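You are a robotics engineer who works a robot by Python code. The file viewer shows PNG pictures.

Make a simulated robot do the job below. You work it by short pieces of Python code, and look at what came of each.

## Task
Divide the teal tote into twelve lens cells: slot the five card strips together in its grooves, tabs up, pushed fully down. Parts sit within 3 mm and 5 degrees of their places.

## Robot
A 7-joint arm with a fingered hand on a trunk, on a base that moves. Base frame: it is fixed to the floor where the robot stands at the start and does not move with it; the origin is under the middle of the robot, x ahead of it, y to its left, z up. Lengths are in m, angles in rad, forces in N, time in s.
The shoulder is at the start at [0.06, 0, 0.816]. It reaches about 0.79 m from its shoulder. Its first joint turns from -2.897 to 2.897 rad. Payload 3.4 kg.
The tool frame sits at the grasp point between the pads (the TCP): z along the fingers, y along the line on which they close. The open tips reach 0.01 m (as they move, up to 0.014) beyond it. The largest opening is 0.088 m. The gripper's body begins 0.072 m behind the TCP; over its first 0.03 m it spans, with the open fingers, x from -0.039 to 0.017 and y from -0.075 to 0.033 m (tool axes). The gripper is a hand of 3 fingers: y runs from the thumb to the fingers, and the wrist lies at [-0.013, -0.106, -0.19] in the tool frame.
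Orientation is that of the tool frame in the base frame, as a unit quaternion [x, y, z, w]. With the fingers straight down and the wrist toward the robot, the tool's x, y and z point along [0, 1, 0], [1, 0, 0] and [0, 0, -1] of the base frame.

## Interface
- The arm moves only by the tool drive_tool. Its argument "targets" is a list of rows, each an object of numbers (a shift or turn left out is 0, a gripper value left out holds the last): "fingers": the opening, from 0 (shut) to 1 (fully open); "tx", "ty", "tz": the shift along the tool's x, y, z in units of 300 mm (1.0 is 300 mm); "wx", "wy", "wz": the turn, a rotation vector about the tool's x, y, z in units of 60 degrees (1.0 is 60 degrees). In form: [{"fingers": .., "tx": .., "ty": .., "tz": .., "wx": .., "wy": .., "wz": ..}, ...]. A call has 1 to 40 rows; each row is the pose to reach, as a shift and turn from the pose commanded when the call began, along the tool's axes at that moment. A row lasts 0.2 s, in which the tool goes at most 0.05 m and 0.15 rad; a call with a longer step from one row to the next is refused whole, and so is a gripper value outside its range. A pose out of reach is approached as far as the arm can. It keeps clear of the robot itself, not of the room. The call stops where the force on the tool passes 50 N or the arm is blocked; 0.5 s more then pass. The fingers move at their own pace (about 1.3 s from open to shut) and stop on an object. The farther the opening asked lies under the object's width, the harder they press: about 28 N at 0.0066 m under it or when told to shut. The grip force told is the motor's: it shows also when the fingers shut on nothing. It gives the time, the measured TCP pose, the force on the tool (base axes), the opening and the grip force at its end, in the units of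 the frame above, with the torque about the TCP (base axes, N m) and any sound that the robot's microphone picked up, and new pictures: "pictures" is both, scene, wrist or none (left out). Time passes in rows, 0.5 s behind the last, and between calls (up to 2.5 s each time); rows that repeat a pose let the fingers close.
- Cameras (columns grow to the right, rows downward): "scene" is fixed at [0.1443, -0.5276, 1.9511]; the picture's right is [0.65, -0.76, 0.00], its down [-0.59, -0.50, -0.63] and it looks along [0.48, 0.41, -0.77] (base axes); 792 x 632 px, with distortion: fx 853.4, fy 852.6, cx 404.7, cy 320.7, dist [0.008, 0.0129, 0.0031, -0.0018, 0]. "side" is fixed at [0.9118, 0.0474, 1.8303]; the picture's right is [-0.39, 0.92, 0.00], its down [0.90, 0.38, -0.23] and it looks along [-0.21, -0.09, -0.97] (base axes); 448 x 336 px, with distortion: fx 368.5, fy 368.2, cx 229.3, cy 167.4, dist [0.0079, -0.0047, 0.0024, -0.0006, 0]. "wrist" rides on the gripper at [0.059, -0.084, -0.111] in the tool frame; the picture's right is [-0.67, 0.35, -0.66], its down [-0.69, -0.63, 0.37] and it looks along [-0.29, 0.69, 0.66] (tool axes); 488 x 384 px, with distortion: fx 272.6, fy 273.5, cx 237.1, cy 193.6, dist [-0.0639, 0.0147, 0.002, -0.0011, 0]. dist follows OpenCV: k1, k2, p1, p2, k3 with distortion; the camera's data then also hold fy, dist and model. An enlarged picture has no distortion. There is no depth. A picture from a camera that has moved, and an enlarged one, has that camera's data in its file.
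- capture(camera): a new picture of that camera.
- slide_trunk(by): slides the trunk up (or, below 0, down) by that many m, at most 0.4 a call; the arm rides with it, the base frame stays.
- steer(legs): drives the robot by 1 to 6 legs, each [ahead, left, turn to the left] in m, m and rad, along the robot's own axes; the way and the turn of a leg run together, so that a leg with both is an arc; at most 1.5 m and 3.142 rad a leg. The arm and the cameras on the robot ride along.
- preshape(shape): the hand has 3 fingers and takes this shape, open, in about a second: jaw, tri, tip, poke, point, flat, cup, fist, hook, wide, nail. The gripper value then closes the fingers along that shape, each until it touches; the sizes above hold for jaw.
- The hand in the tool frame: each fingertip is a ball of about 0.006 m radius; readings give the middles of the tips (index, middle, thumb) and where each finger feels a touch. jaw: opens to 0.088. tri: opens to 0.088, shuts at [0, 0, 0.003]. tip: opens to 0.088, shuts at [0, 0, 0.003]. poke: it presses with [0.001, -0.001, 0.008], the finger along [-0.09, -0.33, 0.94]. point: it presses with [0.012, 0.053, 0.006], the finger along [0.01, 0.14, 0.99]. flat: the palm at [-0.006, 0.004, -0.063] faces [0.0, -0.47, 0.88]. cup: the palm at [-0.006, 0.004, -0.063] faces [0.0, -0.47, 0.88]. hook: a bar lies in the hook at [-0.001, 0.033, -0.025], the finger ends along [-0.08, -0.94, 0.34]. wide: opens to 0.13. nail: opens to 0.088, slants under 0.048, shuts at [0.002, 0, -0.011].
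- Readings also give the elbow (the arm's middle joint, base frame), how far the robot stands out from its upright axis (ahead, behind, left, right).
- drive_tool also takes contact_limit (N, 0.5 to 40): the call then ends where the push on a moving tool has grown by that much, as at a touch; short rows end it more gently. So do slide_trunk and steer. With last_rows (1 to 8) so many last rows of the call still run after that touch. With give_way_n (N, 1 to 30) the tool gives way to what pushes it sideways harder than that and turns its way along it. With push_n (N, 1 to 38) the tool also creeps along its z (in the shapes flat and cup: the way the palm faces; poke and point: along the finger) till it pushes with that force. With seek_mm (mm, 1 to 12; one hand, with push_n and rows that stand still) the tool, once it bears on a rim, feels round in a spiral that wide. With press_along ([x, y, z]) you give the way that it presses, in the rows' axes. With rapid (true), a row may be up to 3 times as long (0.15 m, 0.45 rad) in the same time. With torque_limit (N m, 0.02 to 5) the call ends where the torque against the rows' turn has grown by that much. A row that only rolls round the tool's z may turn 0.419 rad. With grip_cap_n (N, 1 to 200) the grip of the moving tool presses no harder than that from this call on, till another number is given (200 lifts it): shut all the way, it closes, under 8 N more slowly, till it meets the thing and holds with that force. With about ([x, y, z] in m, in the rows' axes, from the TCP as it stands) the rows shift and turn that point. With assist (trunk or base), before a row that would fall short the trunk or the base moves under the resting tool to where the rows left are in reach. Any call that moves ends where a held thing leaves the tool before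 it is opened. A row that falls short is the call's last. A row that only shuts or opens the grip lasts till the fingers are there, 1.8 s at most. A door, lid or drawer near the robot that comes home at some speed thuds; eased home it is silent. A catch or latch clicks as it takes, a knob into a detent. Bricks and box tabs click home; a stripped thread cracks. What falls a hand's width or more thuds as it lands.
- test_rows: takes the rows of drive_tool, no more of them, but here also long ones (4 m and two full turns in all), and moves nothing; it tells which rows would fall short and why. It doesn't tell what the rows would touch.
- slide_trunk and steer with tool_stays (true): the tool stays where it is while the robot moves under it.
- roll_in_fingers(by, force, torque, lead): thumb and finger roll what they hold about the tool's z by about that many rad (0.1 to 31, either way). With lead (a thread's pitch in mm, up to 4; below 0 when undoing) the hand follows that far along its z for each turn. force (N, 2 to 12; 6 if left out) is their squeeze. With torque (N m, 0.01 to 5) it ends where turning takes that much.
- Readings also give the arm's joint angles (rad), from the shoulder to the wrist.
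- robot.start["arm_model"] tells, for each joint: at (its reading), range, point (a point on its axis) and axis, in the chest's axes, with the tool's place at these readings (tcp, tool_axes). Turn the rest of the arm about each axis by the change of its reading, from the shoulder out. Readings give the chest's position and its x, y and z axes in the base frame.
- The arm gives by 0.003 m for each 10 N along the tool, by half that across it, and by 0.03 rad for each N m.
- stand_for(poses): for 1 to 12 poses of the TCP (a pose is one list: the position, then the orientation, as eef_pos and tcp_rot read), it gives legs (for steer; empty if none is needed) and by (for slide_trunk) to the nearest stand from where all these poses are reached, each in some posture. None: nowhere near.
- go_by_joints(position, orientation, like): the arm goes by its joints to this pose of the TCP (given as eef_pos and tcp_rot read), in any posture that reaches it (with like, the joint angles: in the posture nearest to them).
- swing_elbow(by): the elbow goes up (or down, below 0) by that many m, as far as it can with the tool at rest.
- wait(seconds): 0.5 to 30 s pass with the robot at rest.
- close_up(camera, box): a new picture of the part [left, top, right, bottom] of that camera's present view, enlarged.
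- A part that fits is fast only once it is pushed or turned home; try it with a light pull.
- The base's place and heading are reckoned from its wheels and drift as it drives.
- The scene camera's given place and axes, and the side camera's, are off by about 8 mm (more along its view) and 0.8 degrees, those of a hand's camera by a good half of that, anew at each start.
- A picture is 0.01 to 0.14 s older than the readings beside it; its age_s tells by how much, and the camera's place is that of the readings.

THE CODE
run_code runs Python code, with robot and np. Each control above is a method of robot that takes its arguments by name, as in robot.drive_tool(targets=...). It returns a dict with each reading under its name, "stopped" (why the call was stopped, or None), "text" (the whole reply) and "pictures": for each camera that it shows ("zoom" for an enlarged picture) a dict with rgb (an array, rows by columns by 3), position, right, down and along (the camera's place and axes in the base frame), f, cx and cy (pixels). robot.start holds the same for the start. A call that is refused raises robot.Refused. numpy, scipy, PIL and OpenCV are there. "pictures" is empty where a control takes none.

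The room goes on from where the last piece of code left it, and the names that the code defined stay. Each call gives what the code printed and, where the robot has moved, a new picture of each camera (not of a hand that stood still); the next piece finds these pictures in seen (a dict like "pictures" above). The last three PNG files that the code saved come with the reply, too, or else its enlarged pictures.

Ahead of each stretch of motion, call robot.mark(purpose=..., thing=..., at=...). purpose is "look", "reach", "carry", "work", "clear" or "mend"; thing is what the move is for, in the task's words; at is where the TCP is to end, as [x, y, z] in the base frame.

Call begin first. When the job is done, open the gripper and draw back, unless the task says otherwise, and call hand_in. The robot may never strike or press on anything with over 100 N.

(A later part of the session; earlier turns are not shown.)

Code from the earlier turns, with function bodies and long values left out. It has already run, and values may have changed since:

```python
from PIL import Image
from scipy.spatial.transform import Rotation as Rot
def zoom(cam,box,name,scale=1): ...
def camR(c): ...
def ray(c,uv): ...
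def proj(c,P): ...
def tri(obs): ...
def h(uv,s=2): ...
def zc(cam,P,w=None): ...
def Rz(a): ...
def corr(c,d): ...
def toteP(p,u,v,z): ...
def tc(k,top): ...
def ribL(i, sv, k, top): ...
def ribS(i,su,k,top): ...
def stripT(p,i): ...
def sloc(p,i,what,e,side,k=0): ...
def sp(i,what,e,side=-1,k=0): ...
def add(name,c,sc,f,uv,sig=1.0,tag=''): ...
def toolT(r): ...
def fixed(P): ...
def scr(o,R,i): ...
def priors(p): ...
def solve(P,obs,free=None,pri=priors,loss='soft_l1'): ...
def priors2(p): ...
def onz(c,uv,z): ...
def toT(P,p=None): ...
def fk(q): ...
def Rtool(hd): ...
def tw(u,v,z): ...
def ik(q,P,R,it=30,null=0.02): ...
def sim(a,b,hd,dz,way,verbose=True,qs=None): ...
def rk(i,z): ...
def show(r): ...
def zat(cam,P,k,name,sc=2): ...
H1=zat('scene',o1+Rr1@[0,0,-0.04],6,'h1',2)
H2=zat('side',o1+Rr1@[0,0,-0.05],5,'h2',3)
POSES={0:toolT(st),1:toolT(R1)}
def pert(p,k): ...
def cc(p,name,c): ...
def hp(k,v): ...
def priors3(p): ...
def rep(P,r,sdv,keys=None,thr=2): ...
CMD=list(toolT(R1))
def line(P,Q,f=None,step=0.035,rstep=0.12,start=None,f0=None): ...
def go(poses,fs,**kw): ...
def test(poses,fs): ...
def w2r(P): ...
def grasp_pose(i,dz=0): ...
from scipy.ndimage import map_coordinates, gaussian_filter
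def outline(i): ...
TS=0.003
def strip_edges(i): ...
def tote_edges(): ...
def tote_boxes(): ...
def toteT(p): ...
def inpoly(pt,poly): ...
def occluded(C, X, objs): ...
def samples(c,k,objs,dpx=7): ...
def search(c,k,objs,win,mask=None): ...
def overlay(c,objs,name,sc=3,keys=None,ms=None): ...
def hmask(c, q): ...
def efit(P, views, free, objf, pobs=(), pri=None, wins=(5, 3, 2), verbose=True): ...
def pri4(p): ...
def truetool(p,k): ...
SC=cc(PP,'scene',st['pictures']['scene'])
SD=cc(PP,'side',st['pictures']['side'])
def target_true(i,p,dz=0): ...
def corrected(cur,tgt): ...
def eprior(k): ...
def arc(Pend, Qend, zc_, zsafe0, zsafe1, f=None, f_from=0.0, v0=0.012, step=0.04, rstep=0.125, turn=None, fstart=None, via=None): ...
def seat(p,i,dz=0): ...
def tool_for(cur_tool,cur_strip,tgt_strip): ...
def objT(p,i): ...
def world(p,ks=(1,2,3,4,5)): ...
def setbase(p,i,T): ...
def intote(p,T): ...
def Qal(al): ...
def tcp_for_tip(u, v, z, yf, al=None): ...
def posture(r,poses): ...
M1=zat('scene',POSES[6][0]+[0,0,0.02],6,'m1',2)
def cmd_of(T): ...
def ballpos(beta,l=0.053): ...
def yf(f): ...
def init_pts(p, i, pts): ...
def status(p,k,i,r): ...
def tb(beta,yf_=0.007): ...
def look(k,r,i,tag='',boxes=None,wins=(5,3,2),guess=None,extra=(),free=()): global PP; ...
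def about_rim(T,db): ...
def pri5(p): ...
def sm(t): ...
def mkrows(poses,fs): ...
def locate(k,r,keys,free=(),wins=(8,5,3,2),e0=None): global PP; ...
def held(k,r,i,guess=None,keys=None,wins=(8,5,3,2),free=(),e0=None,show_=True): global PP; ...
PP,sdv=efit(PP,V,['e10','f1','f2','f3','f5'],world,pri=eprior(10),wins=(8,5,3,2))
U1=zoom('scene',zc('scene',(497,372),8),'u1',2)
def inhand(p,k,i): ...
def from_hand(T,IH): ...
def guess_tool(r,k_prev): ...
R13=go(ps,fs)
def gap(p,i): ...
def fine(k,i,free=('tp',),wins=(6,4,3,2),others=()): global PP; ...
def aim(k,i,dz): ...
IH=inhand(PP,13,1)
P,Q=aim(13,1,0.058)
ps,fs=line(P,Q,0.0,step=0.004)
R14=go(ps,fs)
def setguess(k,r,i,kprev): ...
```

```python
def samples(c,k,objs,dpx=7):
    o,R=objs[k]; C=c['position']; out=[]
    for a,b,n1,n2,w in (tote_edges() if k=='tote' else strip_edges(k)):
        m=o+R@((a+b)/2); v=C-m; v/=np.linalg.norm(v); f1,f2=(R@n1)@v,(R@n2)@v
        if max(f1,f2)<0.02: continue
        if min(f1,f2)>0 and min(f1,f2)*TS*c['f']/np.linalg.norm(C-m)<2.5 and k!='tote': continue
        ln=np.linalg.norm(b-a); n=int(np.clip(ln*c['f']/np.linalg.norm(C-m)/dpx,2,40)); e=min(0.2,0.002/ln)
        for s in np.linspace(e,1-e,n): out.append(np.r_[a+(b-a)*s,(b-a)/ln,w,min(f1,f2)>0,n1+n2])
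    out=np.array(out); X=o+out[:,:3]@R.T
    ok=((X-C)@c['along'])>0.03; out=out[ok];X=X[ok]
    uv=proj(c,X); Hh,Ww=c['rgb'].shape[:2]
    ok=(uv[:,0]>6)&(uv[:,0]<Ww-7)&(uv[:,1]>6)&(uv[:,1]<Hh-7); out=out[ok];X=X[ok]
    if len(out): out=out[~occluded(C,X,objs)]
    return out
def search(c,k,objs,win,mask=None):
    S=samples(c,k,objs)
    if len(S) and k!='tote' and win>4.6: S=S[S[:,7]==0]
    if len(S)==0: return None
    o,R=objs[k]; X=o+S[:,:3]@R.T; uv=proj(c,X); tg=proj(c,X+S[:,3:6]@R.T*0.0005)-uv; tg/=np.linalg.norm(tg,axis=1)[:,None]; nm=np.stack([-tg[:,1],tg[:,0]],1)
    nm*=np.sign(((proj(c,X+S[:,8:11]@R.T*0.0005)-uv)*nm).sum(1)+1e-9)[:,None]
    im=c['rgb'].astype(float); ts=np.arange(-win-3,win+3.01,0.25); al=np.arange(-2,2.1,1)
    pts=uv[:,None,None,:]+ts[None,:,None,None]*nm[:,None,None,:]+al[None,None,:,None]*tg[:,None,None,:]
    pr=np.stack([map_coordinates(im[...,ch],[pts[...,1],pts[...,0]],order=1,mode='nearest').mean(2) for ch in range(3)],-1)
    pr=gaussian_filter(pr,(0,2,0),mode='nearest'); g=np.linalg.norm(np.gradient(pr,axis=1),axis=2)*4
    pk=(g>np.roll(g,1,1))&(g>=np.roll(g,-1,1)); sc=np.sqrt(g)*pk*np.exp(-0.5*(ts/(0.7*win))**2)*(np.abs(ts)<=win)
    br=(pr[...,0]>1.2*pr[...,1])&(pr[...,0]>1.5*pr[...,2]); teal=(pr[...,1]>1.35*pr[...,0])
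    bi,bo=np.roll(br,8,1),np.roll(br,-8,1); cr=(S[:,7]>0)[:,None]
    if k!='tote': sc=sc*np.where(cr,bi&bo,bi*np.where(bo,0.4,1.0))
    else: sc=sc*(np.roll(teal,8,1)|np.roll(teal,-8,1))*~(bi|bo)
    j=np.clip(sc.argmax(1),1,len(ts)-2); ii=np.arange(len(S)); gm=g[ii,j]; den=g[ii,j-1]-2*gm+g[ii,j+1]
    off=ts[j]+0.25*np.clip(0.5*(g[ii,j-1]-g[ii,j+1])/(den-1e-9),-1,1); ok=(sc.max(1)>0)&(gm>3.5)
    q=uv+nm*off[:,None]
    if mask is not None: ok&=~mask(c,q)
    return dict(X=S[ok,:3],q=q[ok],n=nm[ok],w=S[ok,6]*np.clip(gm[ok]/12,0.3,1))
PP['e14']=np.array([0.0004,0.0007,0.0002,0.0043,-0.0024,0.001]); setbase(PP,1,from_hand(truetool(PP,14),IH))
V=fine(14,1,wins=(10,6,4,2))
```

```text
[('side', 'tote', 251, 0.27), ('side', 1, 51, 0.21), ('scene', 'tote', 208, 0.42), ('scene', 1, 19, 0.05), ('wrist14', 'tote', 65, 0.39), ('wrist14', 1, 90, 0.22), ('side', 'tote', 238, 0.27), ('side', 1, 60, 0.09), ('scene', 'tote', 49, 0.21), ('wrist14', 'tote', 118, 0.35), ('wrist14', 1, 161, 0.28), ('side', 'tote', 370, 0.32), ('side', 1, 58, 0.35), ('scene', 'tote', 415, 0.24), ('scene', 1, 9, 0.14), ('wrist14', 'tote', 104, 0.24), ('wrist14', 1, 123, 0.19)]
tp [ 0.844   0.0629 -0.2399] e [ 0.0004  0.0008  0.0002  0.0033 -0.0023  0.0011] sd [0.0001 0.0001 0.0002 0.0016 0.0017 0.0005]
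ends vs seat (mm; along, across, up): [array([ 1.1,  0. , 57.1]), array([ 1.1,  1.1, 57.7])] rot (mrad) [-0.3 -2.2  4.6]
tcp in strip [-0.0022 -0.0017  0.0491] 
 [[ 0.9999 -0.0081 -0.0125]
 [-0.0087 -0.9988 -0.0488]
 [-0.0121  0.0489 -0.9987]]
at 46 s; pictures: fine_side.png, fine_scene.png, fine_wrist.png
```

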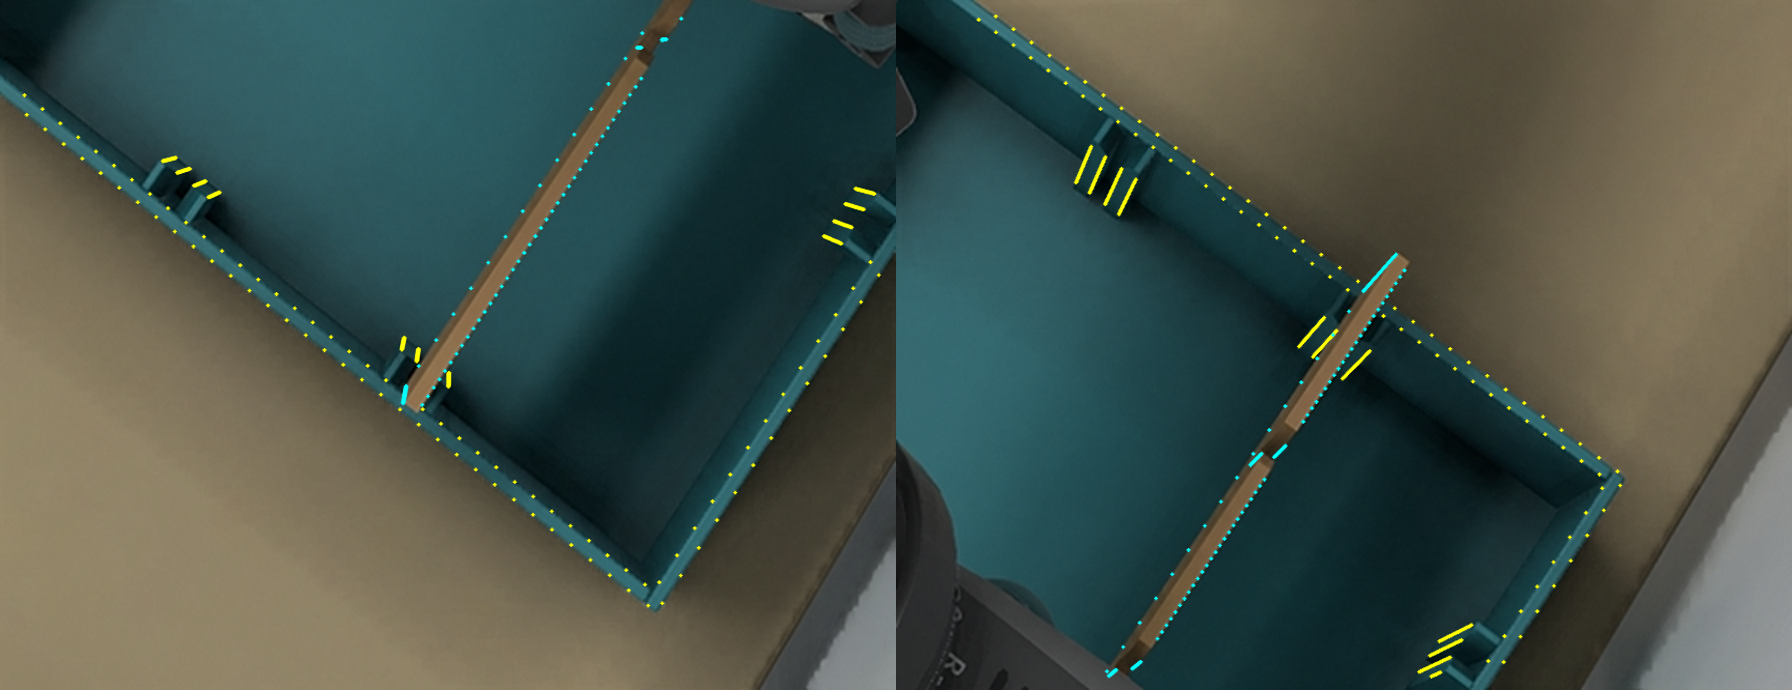

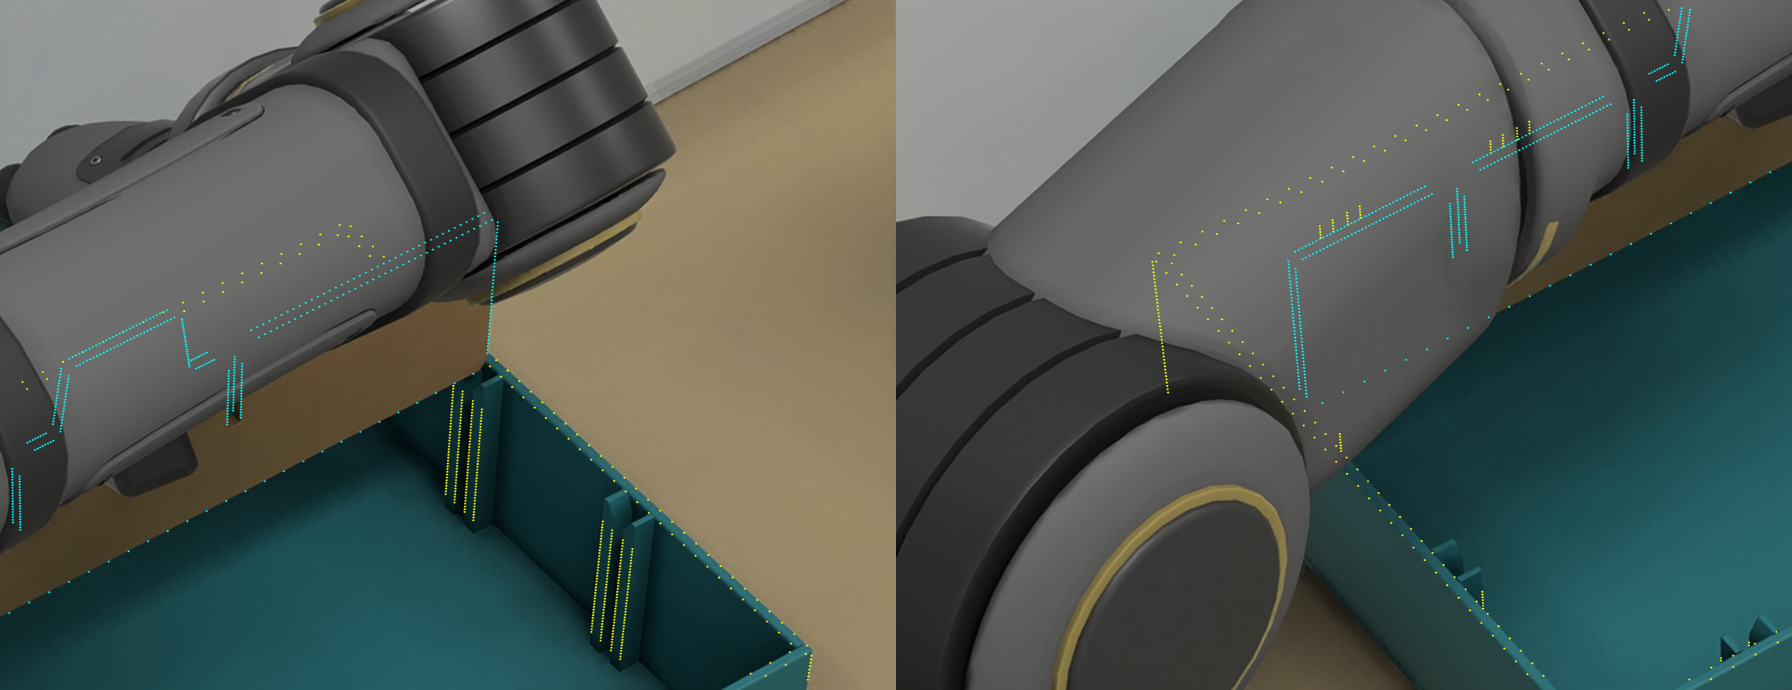

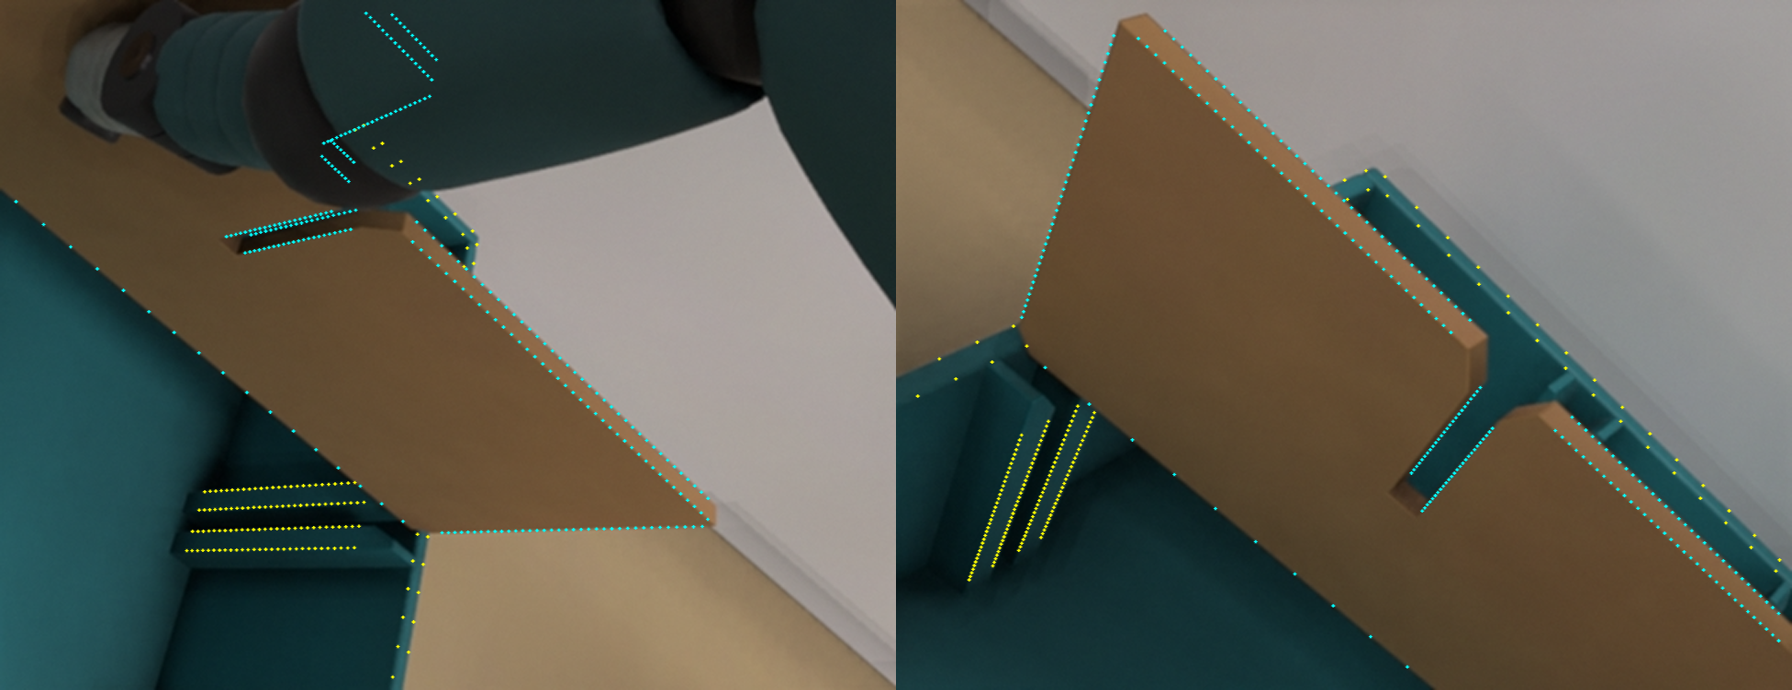

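```python
def insert(k,i,dz0,over=0.002,lim=4):
    zs=[dz0-0.001]+list(np.arange(dz0-0.004,-over,-0.004))+[-over]
    ps=[aim(k,i,z) for z in zs]
    robot.mark(purpose='work',thing=('long' if i in(1,4) else 'short')+' card strip',at=list(aim(k,i,0)[0]))
    return go(ps,[0.0]*len(ps),contact_limit=lim)
R15=insert(14,1,0.0574)
setguess(15,R15,1,14); V=fine(15,1,wins=(10,6,4,2))
```

```text
{'stopped': None, 'time_s': 49.9, 'eef_pos': [0.8551, 0.0933, 0.9107], 'tcp_rot': [0.125, 0.992, 0.022, 0.008], 'force': [-1.0, -1.1, 2.6], 'ft_torque': [0.01, 0.02, 0.06], 'gripper_width': 0.0, 'gripper_force': 6.4, 'fingertips': [[0.0047, 0.0055, 0.0027], [-0.0088, 0.0042, 0.0023], [-0.0007, -0.0059, 0.0038]], 'joint angles': [-0.298, 0.756, -0.098, 1.199, 0.827, 1.114, -1.637], 'elbow': [0.5369, -0.0238, 1.1785], 'robot x, y, heading': [0.2769, -0.0348, -0.196], 'chest position': [0.2745, -0.0316, 1.0132]}
['touch: [[0.0051, 0.0014, 0.0036], [-0.0096, 0.0012, 0.0027], [0.0001, -0.0019, 0.0033]]', "joints allow a turn about the tool's z of: [2.967, -0.524]"]
meas-cmd [1.2765 2.5118 1.2495] [2.7742 0.824  1.6211]
[('side', 'tote', 253, 0.25), ('side', 1, 30, 0.05), ('scene', 'tote', 197, 0.35), ('scene', 1, 1, 2.19), ('wrist15', 'tote', 67, 0.23), ('wrist15', 1, 59, 0.33), ('side', 'tote', 246, 0.25), ('side', 1, 26, 0.05), ('scene', 'tote', 79, 0.31), ('wrist15', 'tote', 139, 0.52), ('wrist15', 1, 103, 0.23), ('side', 'tote', 364, 0.31), ('side', 1, 16, 0.26), ('scene', 'tote', 356, 0.18), ('scene', 1, 4, 0.31), ('wrist15', 'tote', 184, 0.27), ('wrist15', 1, 84, 0.25)]
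tp [ 0.844   0.0629 -0.2402] e [-0.0002 -0.     -0.0001  0.0001 -0.001   0.0024] sd [0.0002 0.0003 0.0003 0.0049 0.0023 0.0007]
ends vs seat (mm; along, across, up): [array([-0.6, -0.7,  0.1]), array([-0.6, -0.7,  0. ])] rot (mrad) [-4.4  0.5  0.1]
tcp in strip [-0.0021 -0.0016  0.0471] 
 [[ 0.9999 -0.008  -0.0112]
 [-0.0085 -0.9991 -0.0415]
 [-0.0108  0.0416 -0.9991]]
at 50 s; pictures: scene, wrist, side, fine_side.png, fine_scene.png, fine_wrist.png
```

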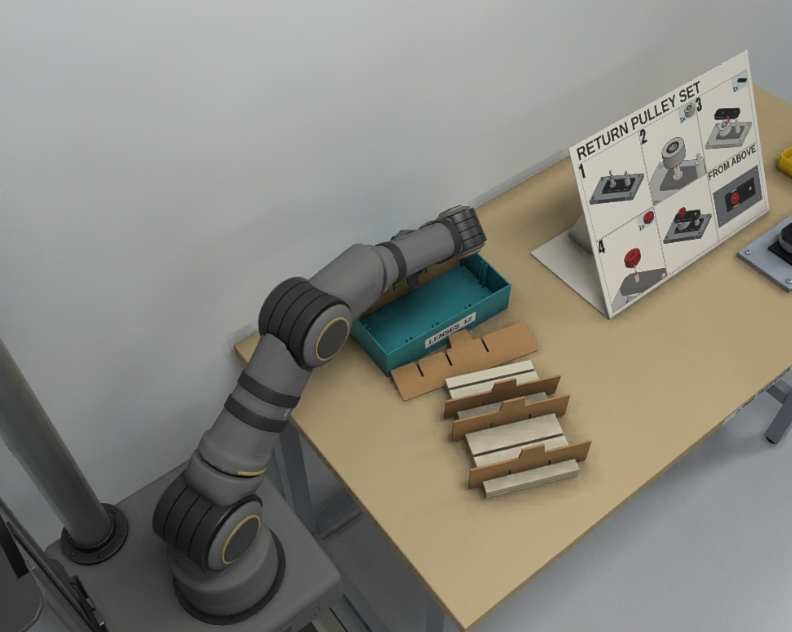

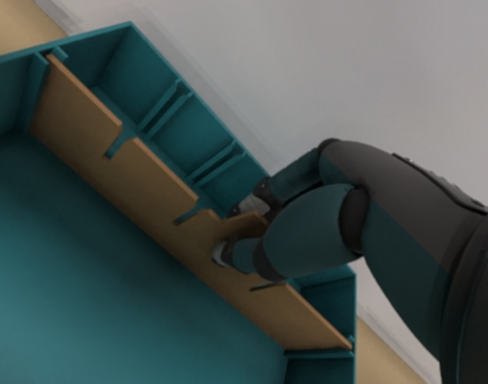

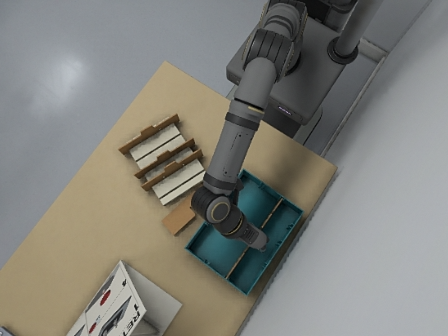

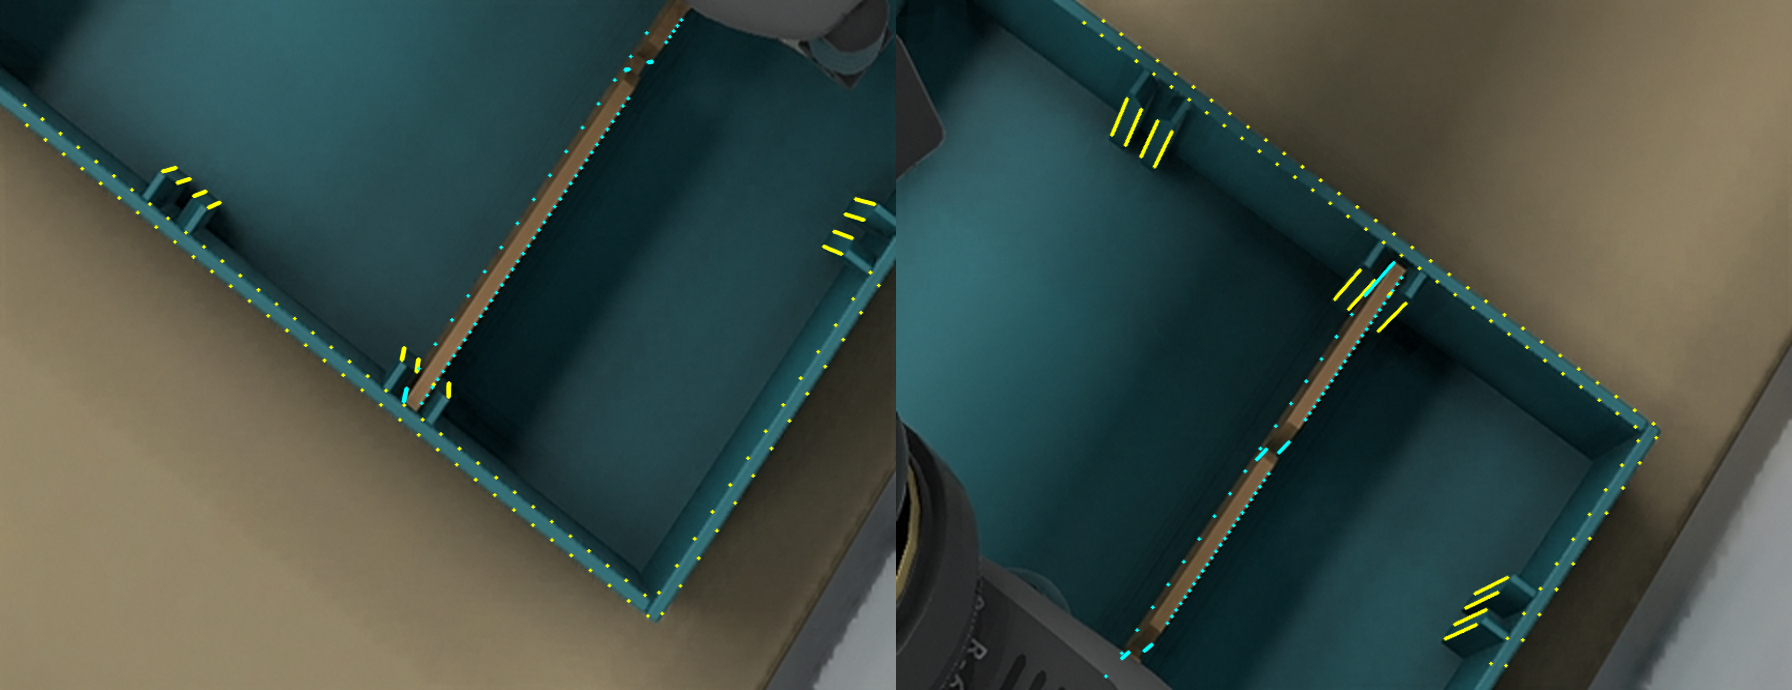

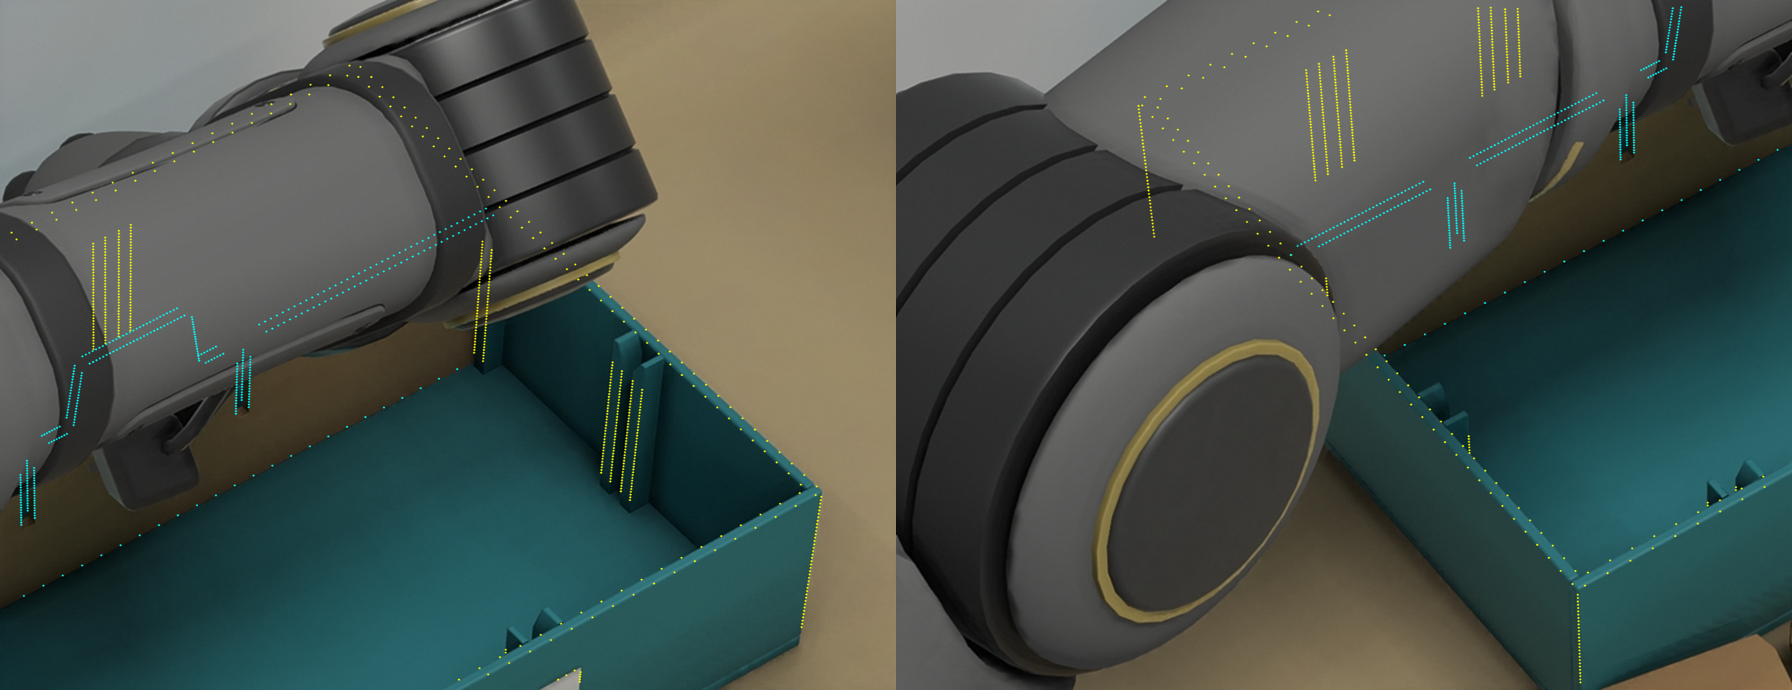

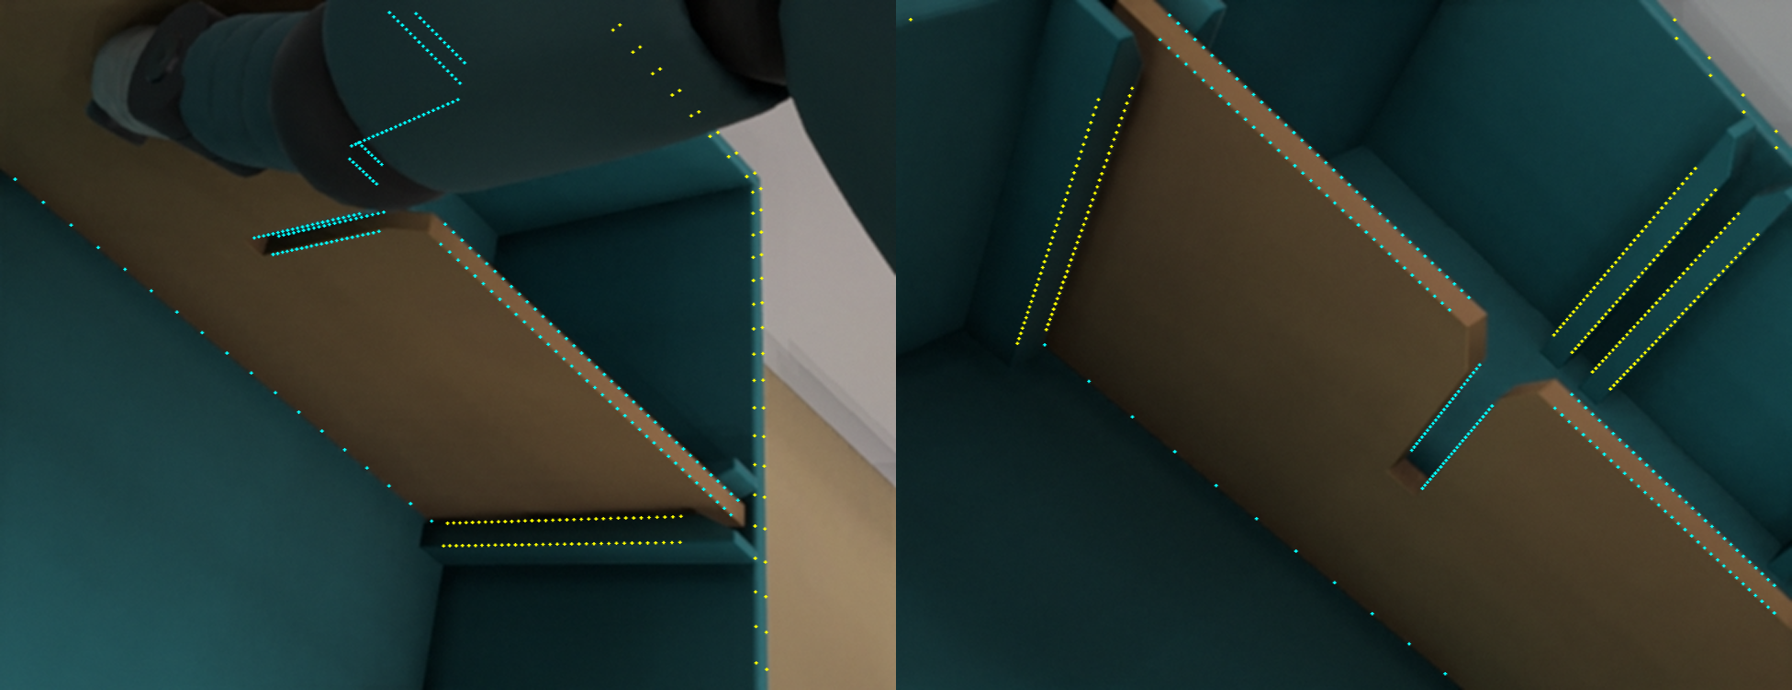

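```python
setbase(PP,1,objT(PP,1))
def toolray(k,name,c,uv):
    o,R=truetool(PP,k); a,d=ray(cc(PP,name,c),uv); return R.T@(a-o),R.T@d
def onx(r_,x): a,d=r_; return a+d*(x-a[0])/d[0]
for n,uv1,uv2 in [('MCP',(1088,385),(470,588)),('PIP',(1258,515),(457,855)),('DIP',(1240,652),(484,927))]:
    r1=toolray(1,'scene',H1,h(uv1)); r2=toolray(1,'side',H2,h(uv2,3)); w=0 if n=='MCP' else 0.0065
    best=min(((np.linalg.norm((onx(r1,x-w)-onx(r2,x+w))[1:]),x) for x in np.arange(-0.025,0,0.0002)))
    print(n,best,onx(r1,best[1]-w),onx(r2,best[1]+w))
for n,uv in [('MCP',(775,415)),('PIP',(660,715)),('DIP',(605,728))]:
    a,d=toolray(10,'scene',U1,h(uv)); print(n,[np.round(a+d*(z-a[2])/d[2],4) for z in {'MCP':(-0.066,-0.064,-0.062),'PIP':(-0.028,-0.025,-0.022),'DIP':(-0.009,-0.007,-0.005)}[n]])
for n,uv in [('MCP',(555,375)),('PIP',(652,527)),('DIP',(722,650))]:
    a,d=toolray(6,'scene',M1,h(uv)); print('f=.32',n,[np.round(onx((a,d),x),4) for x in (-0.014,-0.012,-0.010)])
```

```text
MCP (np.float64(0.0031317510940203925), np.float64(-0.008400000000000102)) [-0.0084  0.0311 -0.0644] [-0.0084  0.0281 -0.0635]
PIP (np.float64(0.001646784955471251), np.float64(-0.007600000000000107)) [-0.0141  0.0546 -0.0314] [-0.0011  0.053  -0.0314]
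DIP (np.float64(0.00037371409976231883), np.float64(-0.007600000000000107)) [-0.0141  0.0559 -0.0077] [-0.0011  0.0558 -0.008 ]
MCP [array([-0.0089,  0.0302, -0.066 ]), array([-0.0083,  0.0289, -0.064 ]), array([-0.0077,  0.0275, -0.062 ])]
PIP [array([-0.0177,  0.0341, -0.028 ]), array([-0.0168,  0.0321, -0.025 ]), array([-0.0159,  0.0302, -0.022 ])]
DIP [array([-0.0175,  0.0219, -0.009 ]), array([-0.0169,  0.0206, -0.007 ]), array([-0.0163,  0.0194, -0.005 ])]
f=.32 MCP [array([-0.014 ,  0.0487, -0.0486]), array([-0.012 ,  0.0443, -0.0493]), array([-0.01  ,  0.0398, -0.0499])]
f=.32 PIP [array([-0.014 ,  0.0402, -0.0249]), array([-0.012 ,  0.0358, -0.0256]), array([-0.01  ,  0.0313, -0.0263])]
f=.32 DIP [array([-0.014 ,  0.0358, -0.0058]), array([-0.012 ,  0.0314, -0.0066]), array([-0.01  ,  0.027 , -0.0074])]
at 50 s; pictures: none, as the robot has not moved
```

```python
S4o,S4R=objT(PP,4); sx=S4R[:,0].copy(); sx[2]=0; sx/=np.linalg.norm(sx); hx=np.cross([0,0,1],sx)
F4=(np.array([S4o[0],S4o[1],PP['zt'][0]]),np.stack([sx,hx,[0,0,1.]],1))
def toF(X): return F4[1].T@(X-F4[0])
HR=PP['s3'][2]
def Qr(al,hd=None):
    hd=HR if hd is None else hd
    z=np.array([0,-np.sin(al),-np.cos(al)]); y=np.array([0,np.cos(al),-np.sin(al)]); return Rz(hd)@np.stack([np.cross(y,z),y,z],1)
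def by_mid(s,hh,z,f,al,hd=None):
    Q=Qr(np.radians(al),hd); return F4[0]+F4[1]@[s,hh,z]-Q@[-0.0093,0.006+0.0435*f,0.003],Q
cur=truetool(PP,15); print('offset',CMD[0]-cur[0],Rot.from_matrix(CMD[1]@cur[1].T).as_rotvec())
Tt=by_mid(0.09,0.060,0.030,0.45,12); P,Q=Tt[0]+[-0.0005,-0.0018,0.0005],Tt[1]
print(toT(Tt[0],PP))
robot.mark(purpose='clear',thing='long card strip',at=list(CMD[0]+[0,0,0.05]))
R16=go([(CMD[0]+[0,0,0.0015],CMD[1])]*2+line(CMD[0]+[0,0,0.042],CMD[1],step=0.016)[0],[0.17]*6)
ps,fs=arc(P,Q,0.975,CMD[0][2]+0.004,0.95,f=0.45,v0=0.012,step=0.035)
print(np.array([toT(p_[0],PP) for p_ in ps])); test(ps,fs)
```

```text
offset [-0.0005 -0.0026 -0.0012] [-0.0029  0.0001 -0.004 ]
[ 0.0717 -0.1454  0.0383]
{'stopped': None, 'time_s': 51.6, 'eef_pos': [0.8547, 0.0921, 0.9507], 'tcp_rot': [0.125, 0.992, 0.021, 0.007], 'force': [0.4, 1.2, -0.1], 'ft_torque': [-0.02, 0.04, 0.0], 'gripper_width': 0.0159, 'gripper_force': 0.1, 'fingertips': [[0.0046, 0.0131, 0.0034], [-0.0094, 0.0144, 0.0028], [0.0, -0.0154, 0.0016]], 'joint angles': [-0.3, 0.71, -0.105, 1.14, 0.792, 1.187, -1.56], 'elbow': [0.5276, -0.0269, 1.1899], 'robot x, y, heading': [0.2769, -0.0348, -0.196], 'chest position': [0.2747, -0.0315, 1.0131]}
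["joints allow a turn about the tool's z of: [2.793, -0.524]"]
meas-cmd [ 0.8765  1.3118 -0.7505] [1.0424 3.059  1.6453]
[[ 0.0052  0.0234  0.1017]
 [ 0.0124  0.0051  0.1081]
 [ 0.0231 -0.0226  0.1127]
 [ 0.0347 -0.0524  0.1145]
 [ 0.0464 -0.0823  0.1136]
 [ 0.0579 -0.112   0.1092]
 [ 0.0689 -0.1401  0.0988]
 [ 0.0716 -0.1473  0.0724]
 [ 0.0716 -0.1473  0.0522]
 [ 0.0716 -0.1473  0.0388]]
every row is in reach
fingertips at the last pose, as now bent (base frame): [[0.882, -0.083, 0.892], [0.895, -0.091, 0.892], [0.871, -0.109, 0.899]]
at 52 s; pictures: scene, wrist, side
```

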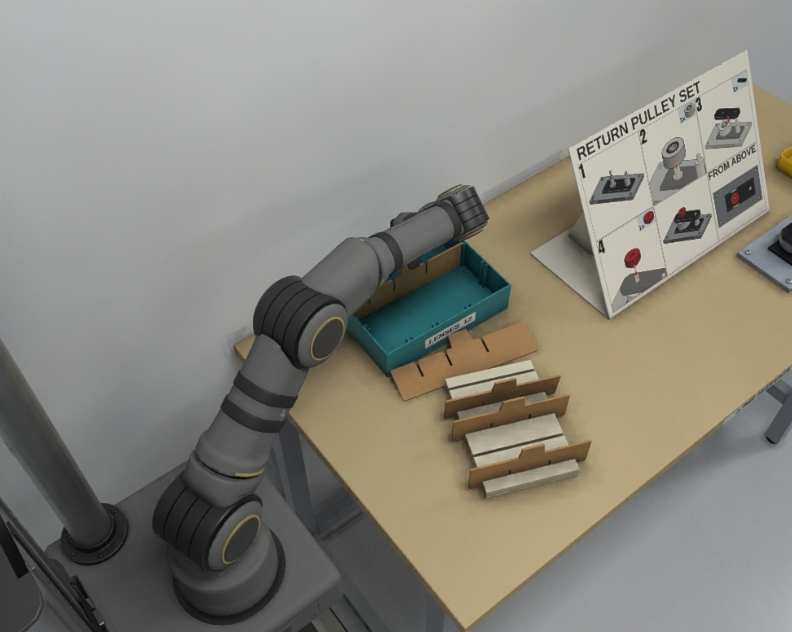

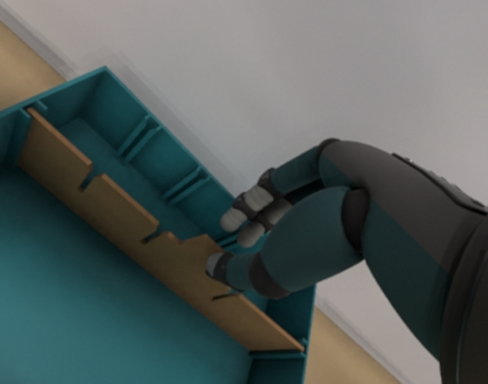

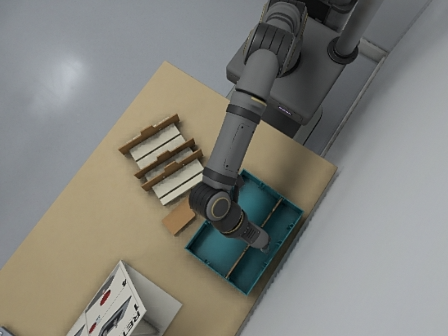

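```python
robot.mark(purpose='mend',thing='long card strip',at=list(P))
R17=go(ps,fs)
def rec(k,r,guess=None,wins=(8,5,3,2),ground=True,e0=None):
    global PP
    POSES[k]=toolT(r); PP['e%d'%k]=np.zeros(6) if e0 is None else e0.copy(); setbase(PP,4,guess or objT(PP,4))
    c=POSES[k][0]
    a=zoom('scene',[380,290,560,430],'n1',2); b=zoom('wrist',[0,0,350,384],'n2',3); d=zoom('side',[140,140,270,270],'n3',3)
    ks=['tote',4,1,2,3]
    V=[('scene',a,ks,1.5),('side',d,ks,1.2),('wrist%d'%k,b,ks,1.2)]
    PP,sdv=efit(PP,V,['e%d'%k,'f4','tp'],world,pri=lambda p:np.r_[eprior(k)(p),p['f4']/[.02,.02,.02,.3,.3,.3],pri5(p)*(0.5 if ground else 0)],wins=wins)
    so,sR=objT(PP,4); o,R=truetool(PP,k); print('tp',PP['tp'],'e',PP['e%d'%k])
    print('strip origin in F',toF(so),'yaw',np.degrees(np.arctan2(sR[:,0]@hx,sR[:,0]@sx)),'pitch',np.degrees(np.arcsin(sR[2,0])),'beta',np.degrees(np.arctan2(sR[2,2],sR[:,2]@np.cross([0,0,1],sR[:,0]))))
    for t in r['fingertips']: print('tip in strip',sR.T@(o+R@t-so),'F',toF(o+R@t))
    for n_,c_,nm,s_ in (('scene',a,'n1',2),('wrist%d'%k,b,'n2',3),('side',d,'n3',3)): overlay(cc(PP,n_,c_),world(PP),nm,s_,[4])
    return V
V=rec(17,R17)
```

```text
{'stopped': None, 'time_s': 54.2, 'eef_pos': [0.8796, -0.0975, 0.8999], 'tcp_rot': [0.292, 0.951, -0.099, -0.031], 'force': [0.2, 0.5, 0.0], 'ft_torque': [-0.04, -0.02, 0.01], 'gripper_width': 0.0385, 'gripper_force': 0.0, 'fingertips': [[0.0054, 0.0258, 0.0037], [-0.0101, 0.0263, 0.0031], [-0.0002, -0.026, 0.0019]], 'joint angles': [-0.117, 0.899, -0.283, 0.942, 0.675, 1.23, -1.419], 'elbow': [0.5538, -0.073, 1.1507], 'robot x, y, heading': [0.2769, -0.0348, -0.196], 'chest position': [0.2748, -0.0317, 1.0132]}
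["joints allow a turn about the tool's z of: [2.618, -0.175]"]
meas-cmd [ 1.0415 -0.3492  0.6997] [ 1.9945  0.033  -1.5142]
n1 3750.8 108.6 143.6 (632, 792, 3)
n2 258.1 258.2 195.7 (385, 488, 3)
n3 944.4 286.1 70.3 (333, 448, 3)
[('scene', 'tote', 121, 0.14), ('scene', 4, 205, 0.28), ('scene', 2, 63, 0.64), ('scene', 3, 177, 0.09), ('side', 'tote', 359, 0.29), ('side', 4, 66, 0.34), ('side', 1, 59, 1.14), ('side', 2, 17, 0.21), ('wrist17', 'tote', 159, 0.31), ('wrist17', 4, 77, 0.21), ('wrist17', 1, 22, 0.15)]
tp [ 0.8439  0.0629 -0.24  ] e [-0.0009 -0.0007  0.0007  0.0053 -0.004   0.0019]
strip origin in F [-0.0003  0.0004  0.0012] yaw 0.027711118976506573 pitch -0.07054952591109946 beta 14.725912798109581
tip in strip [ 0.076  -0.0142  0.065 ] F [0.0756 0.0597 0.0314]
tip in strip [ 0.0914 -0.0152  0.0632] F [0.091  0.0578 0.0318]
tip in strip [ 0.0732 -0.0388  0.0191] F [0.0729 0.0091 0.0435]
at 54 s; pictures: scene, wrist, side, n1.png, n2.png, n3.png
```

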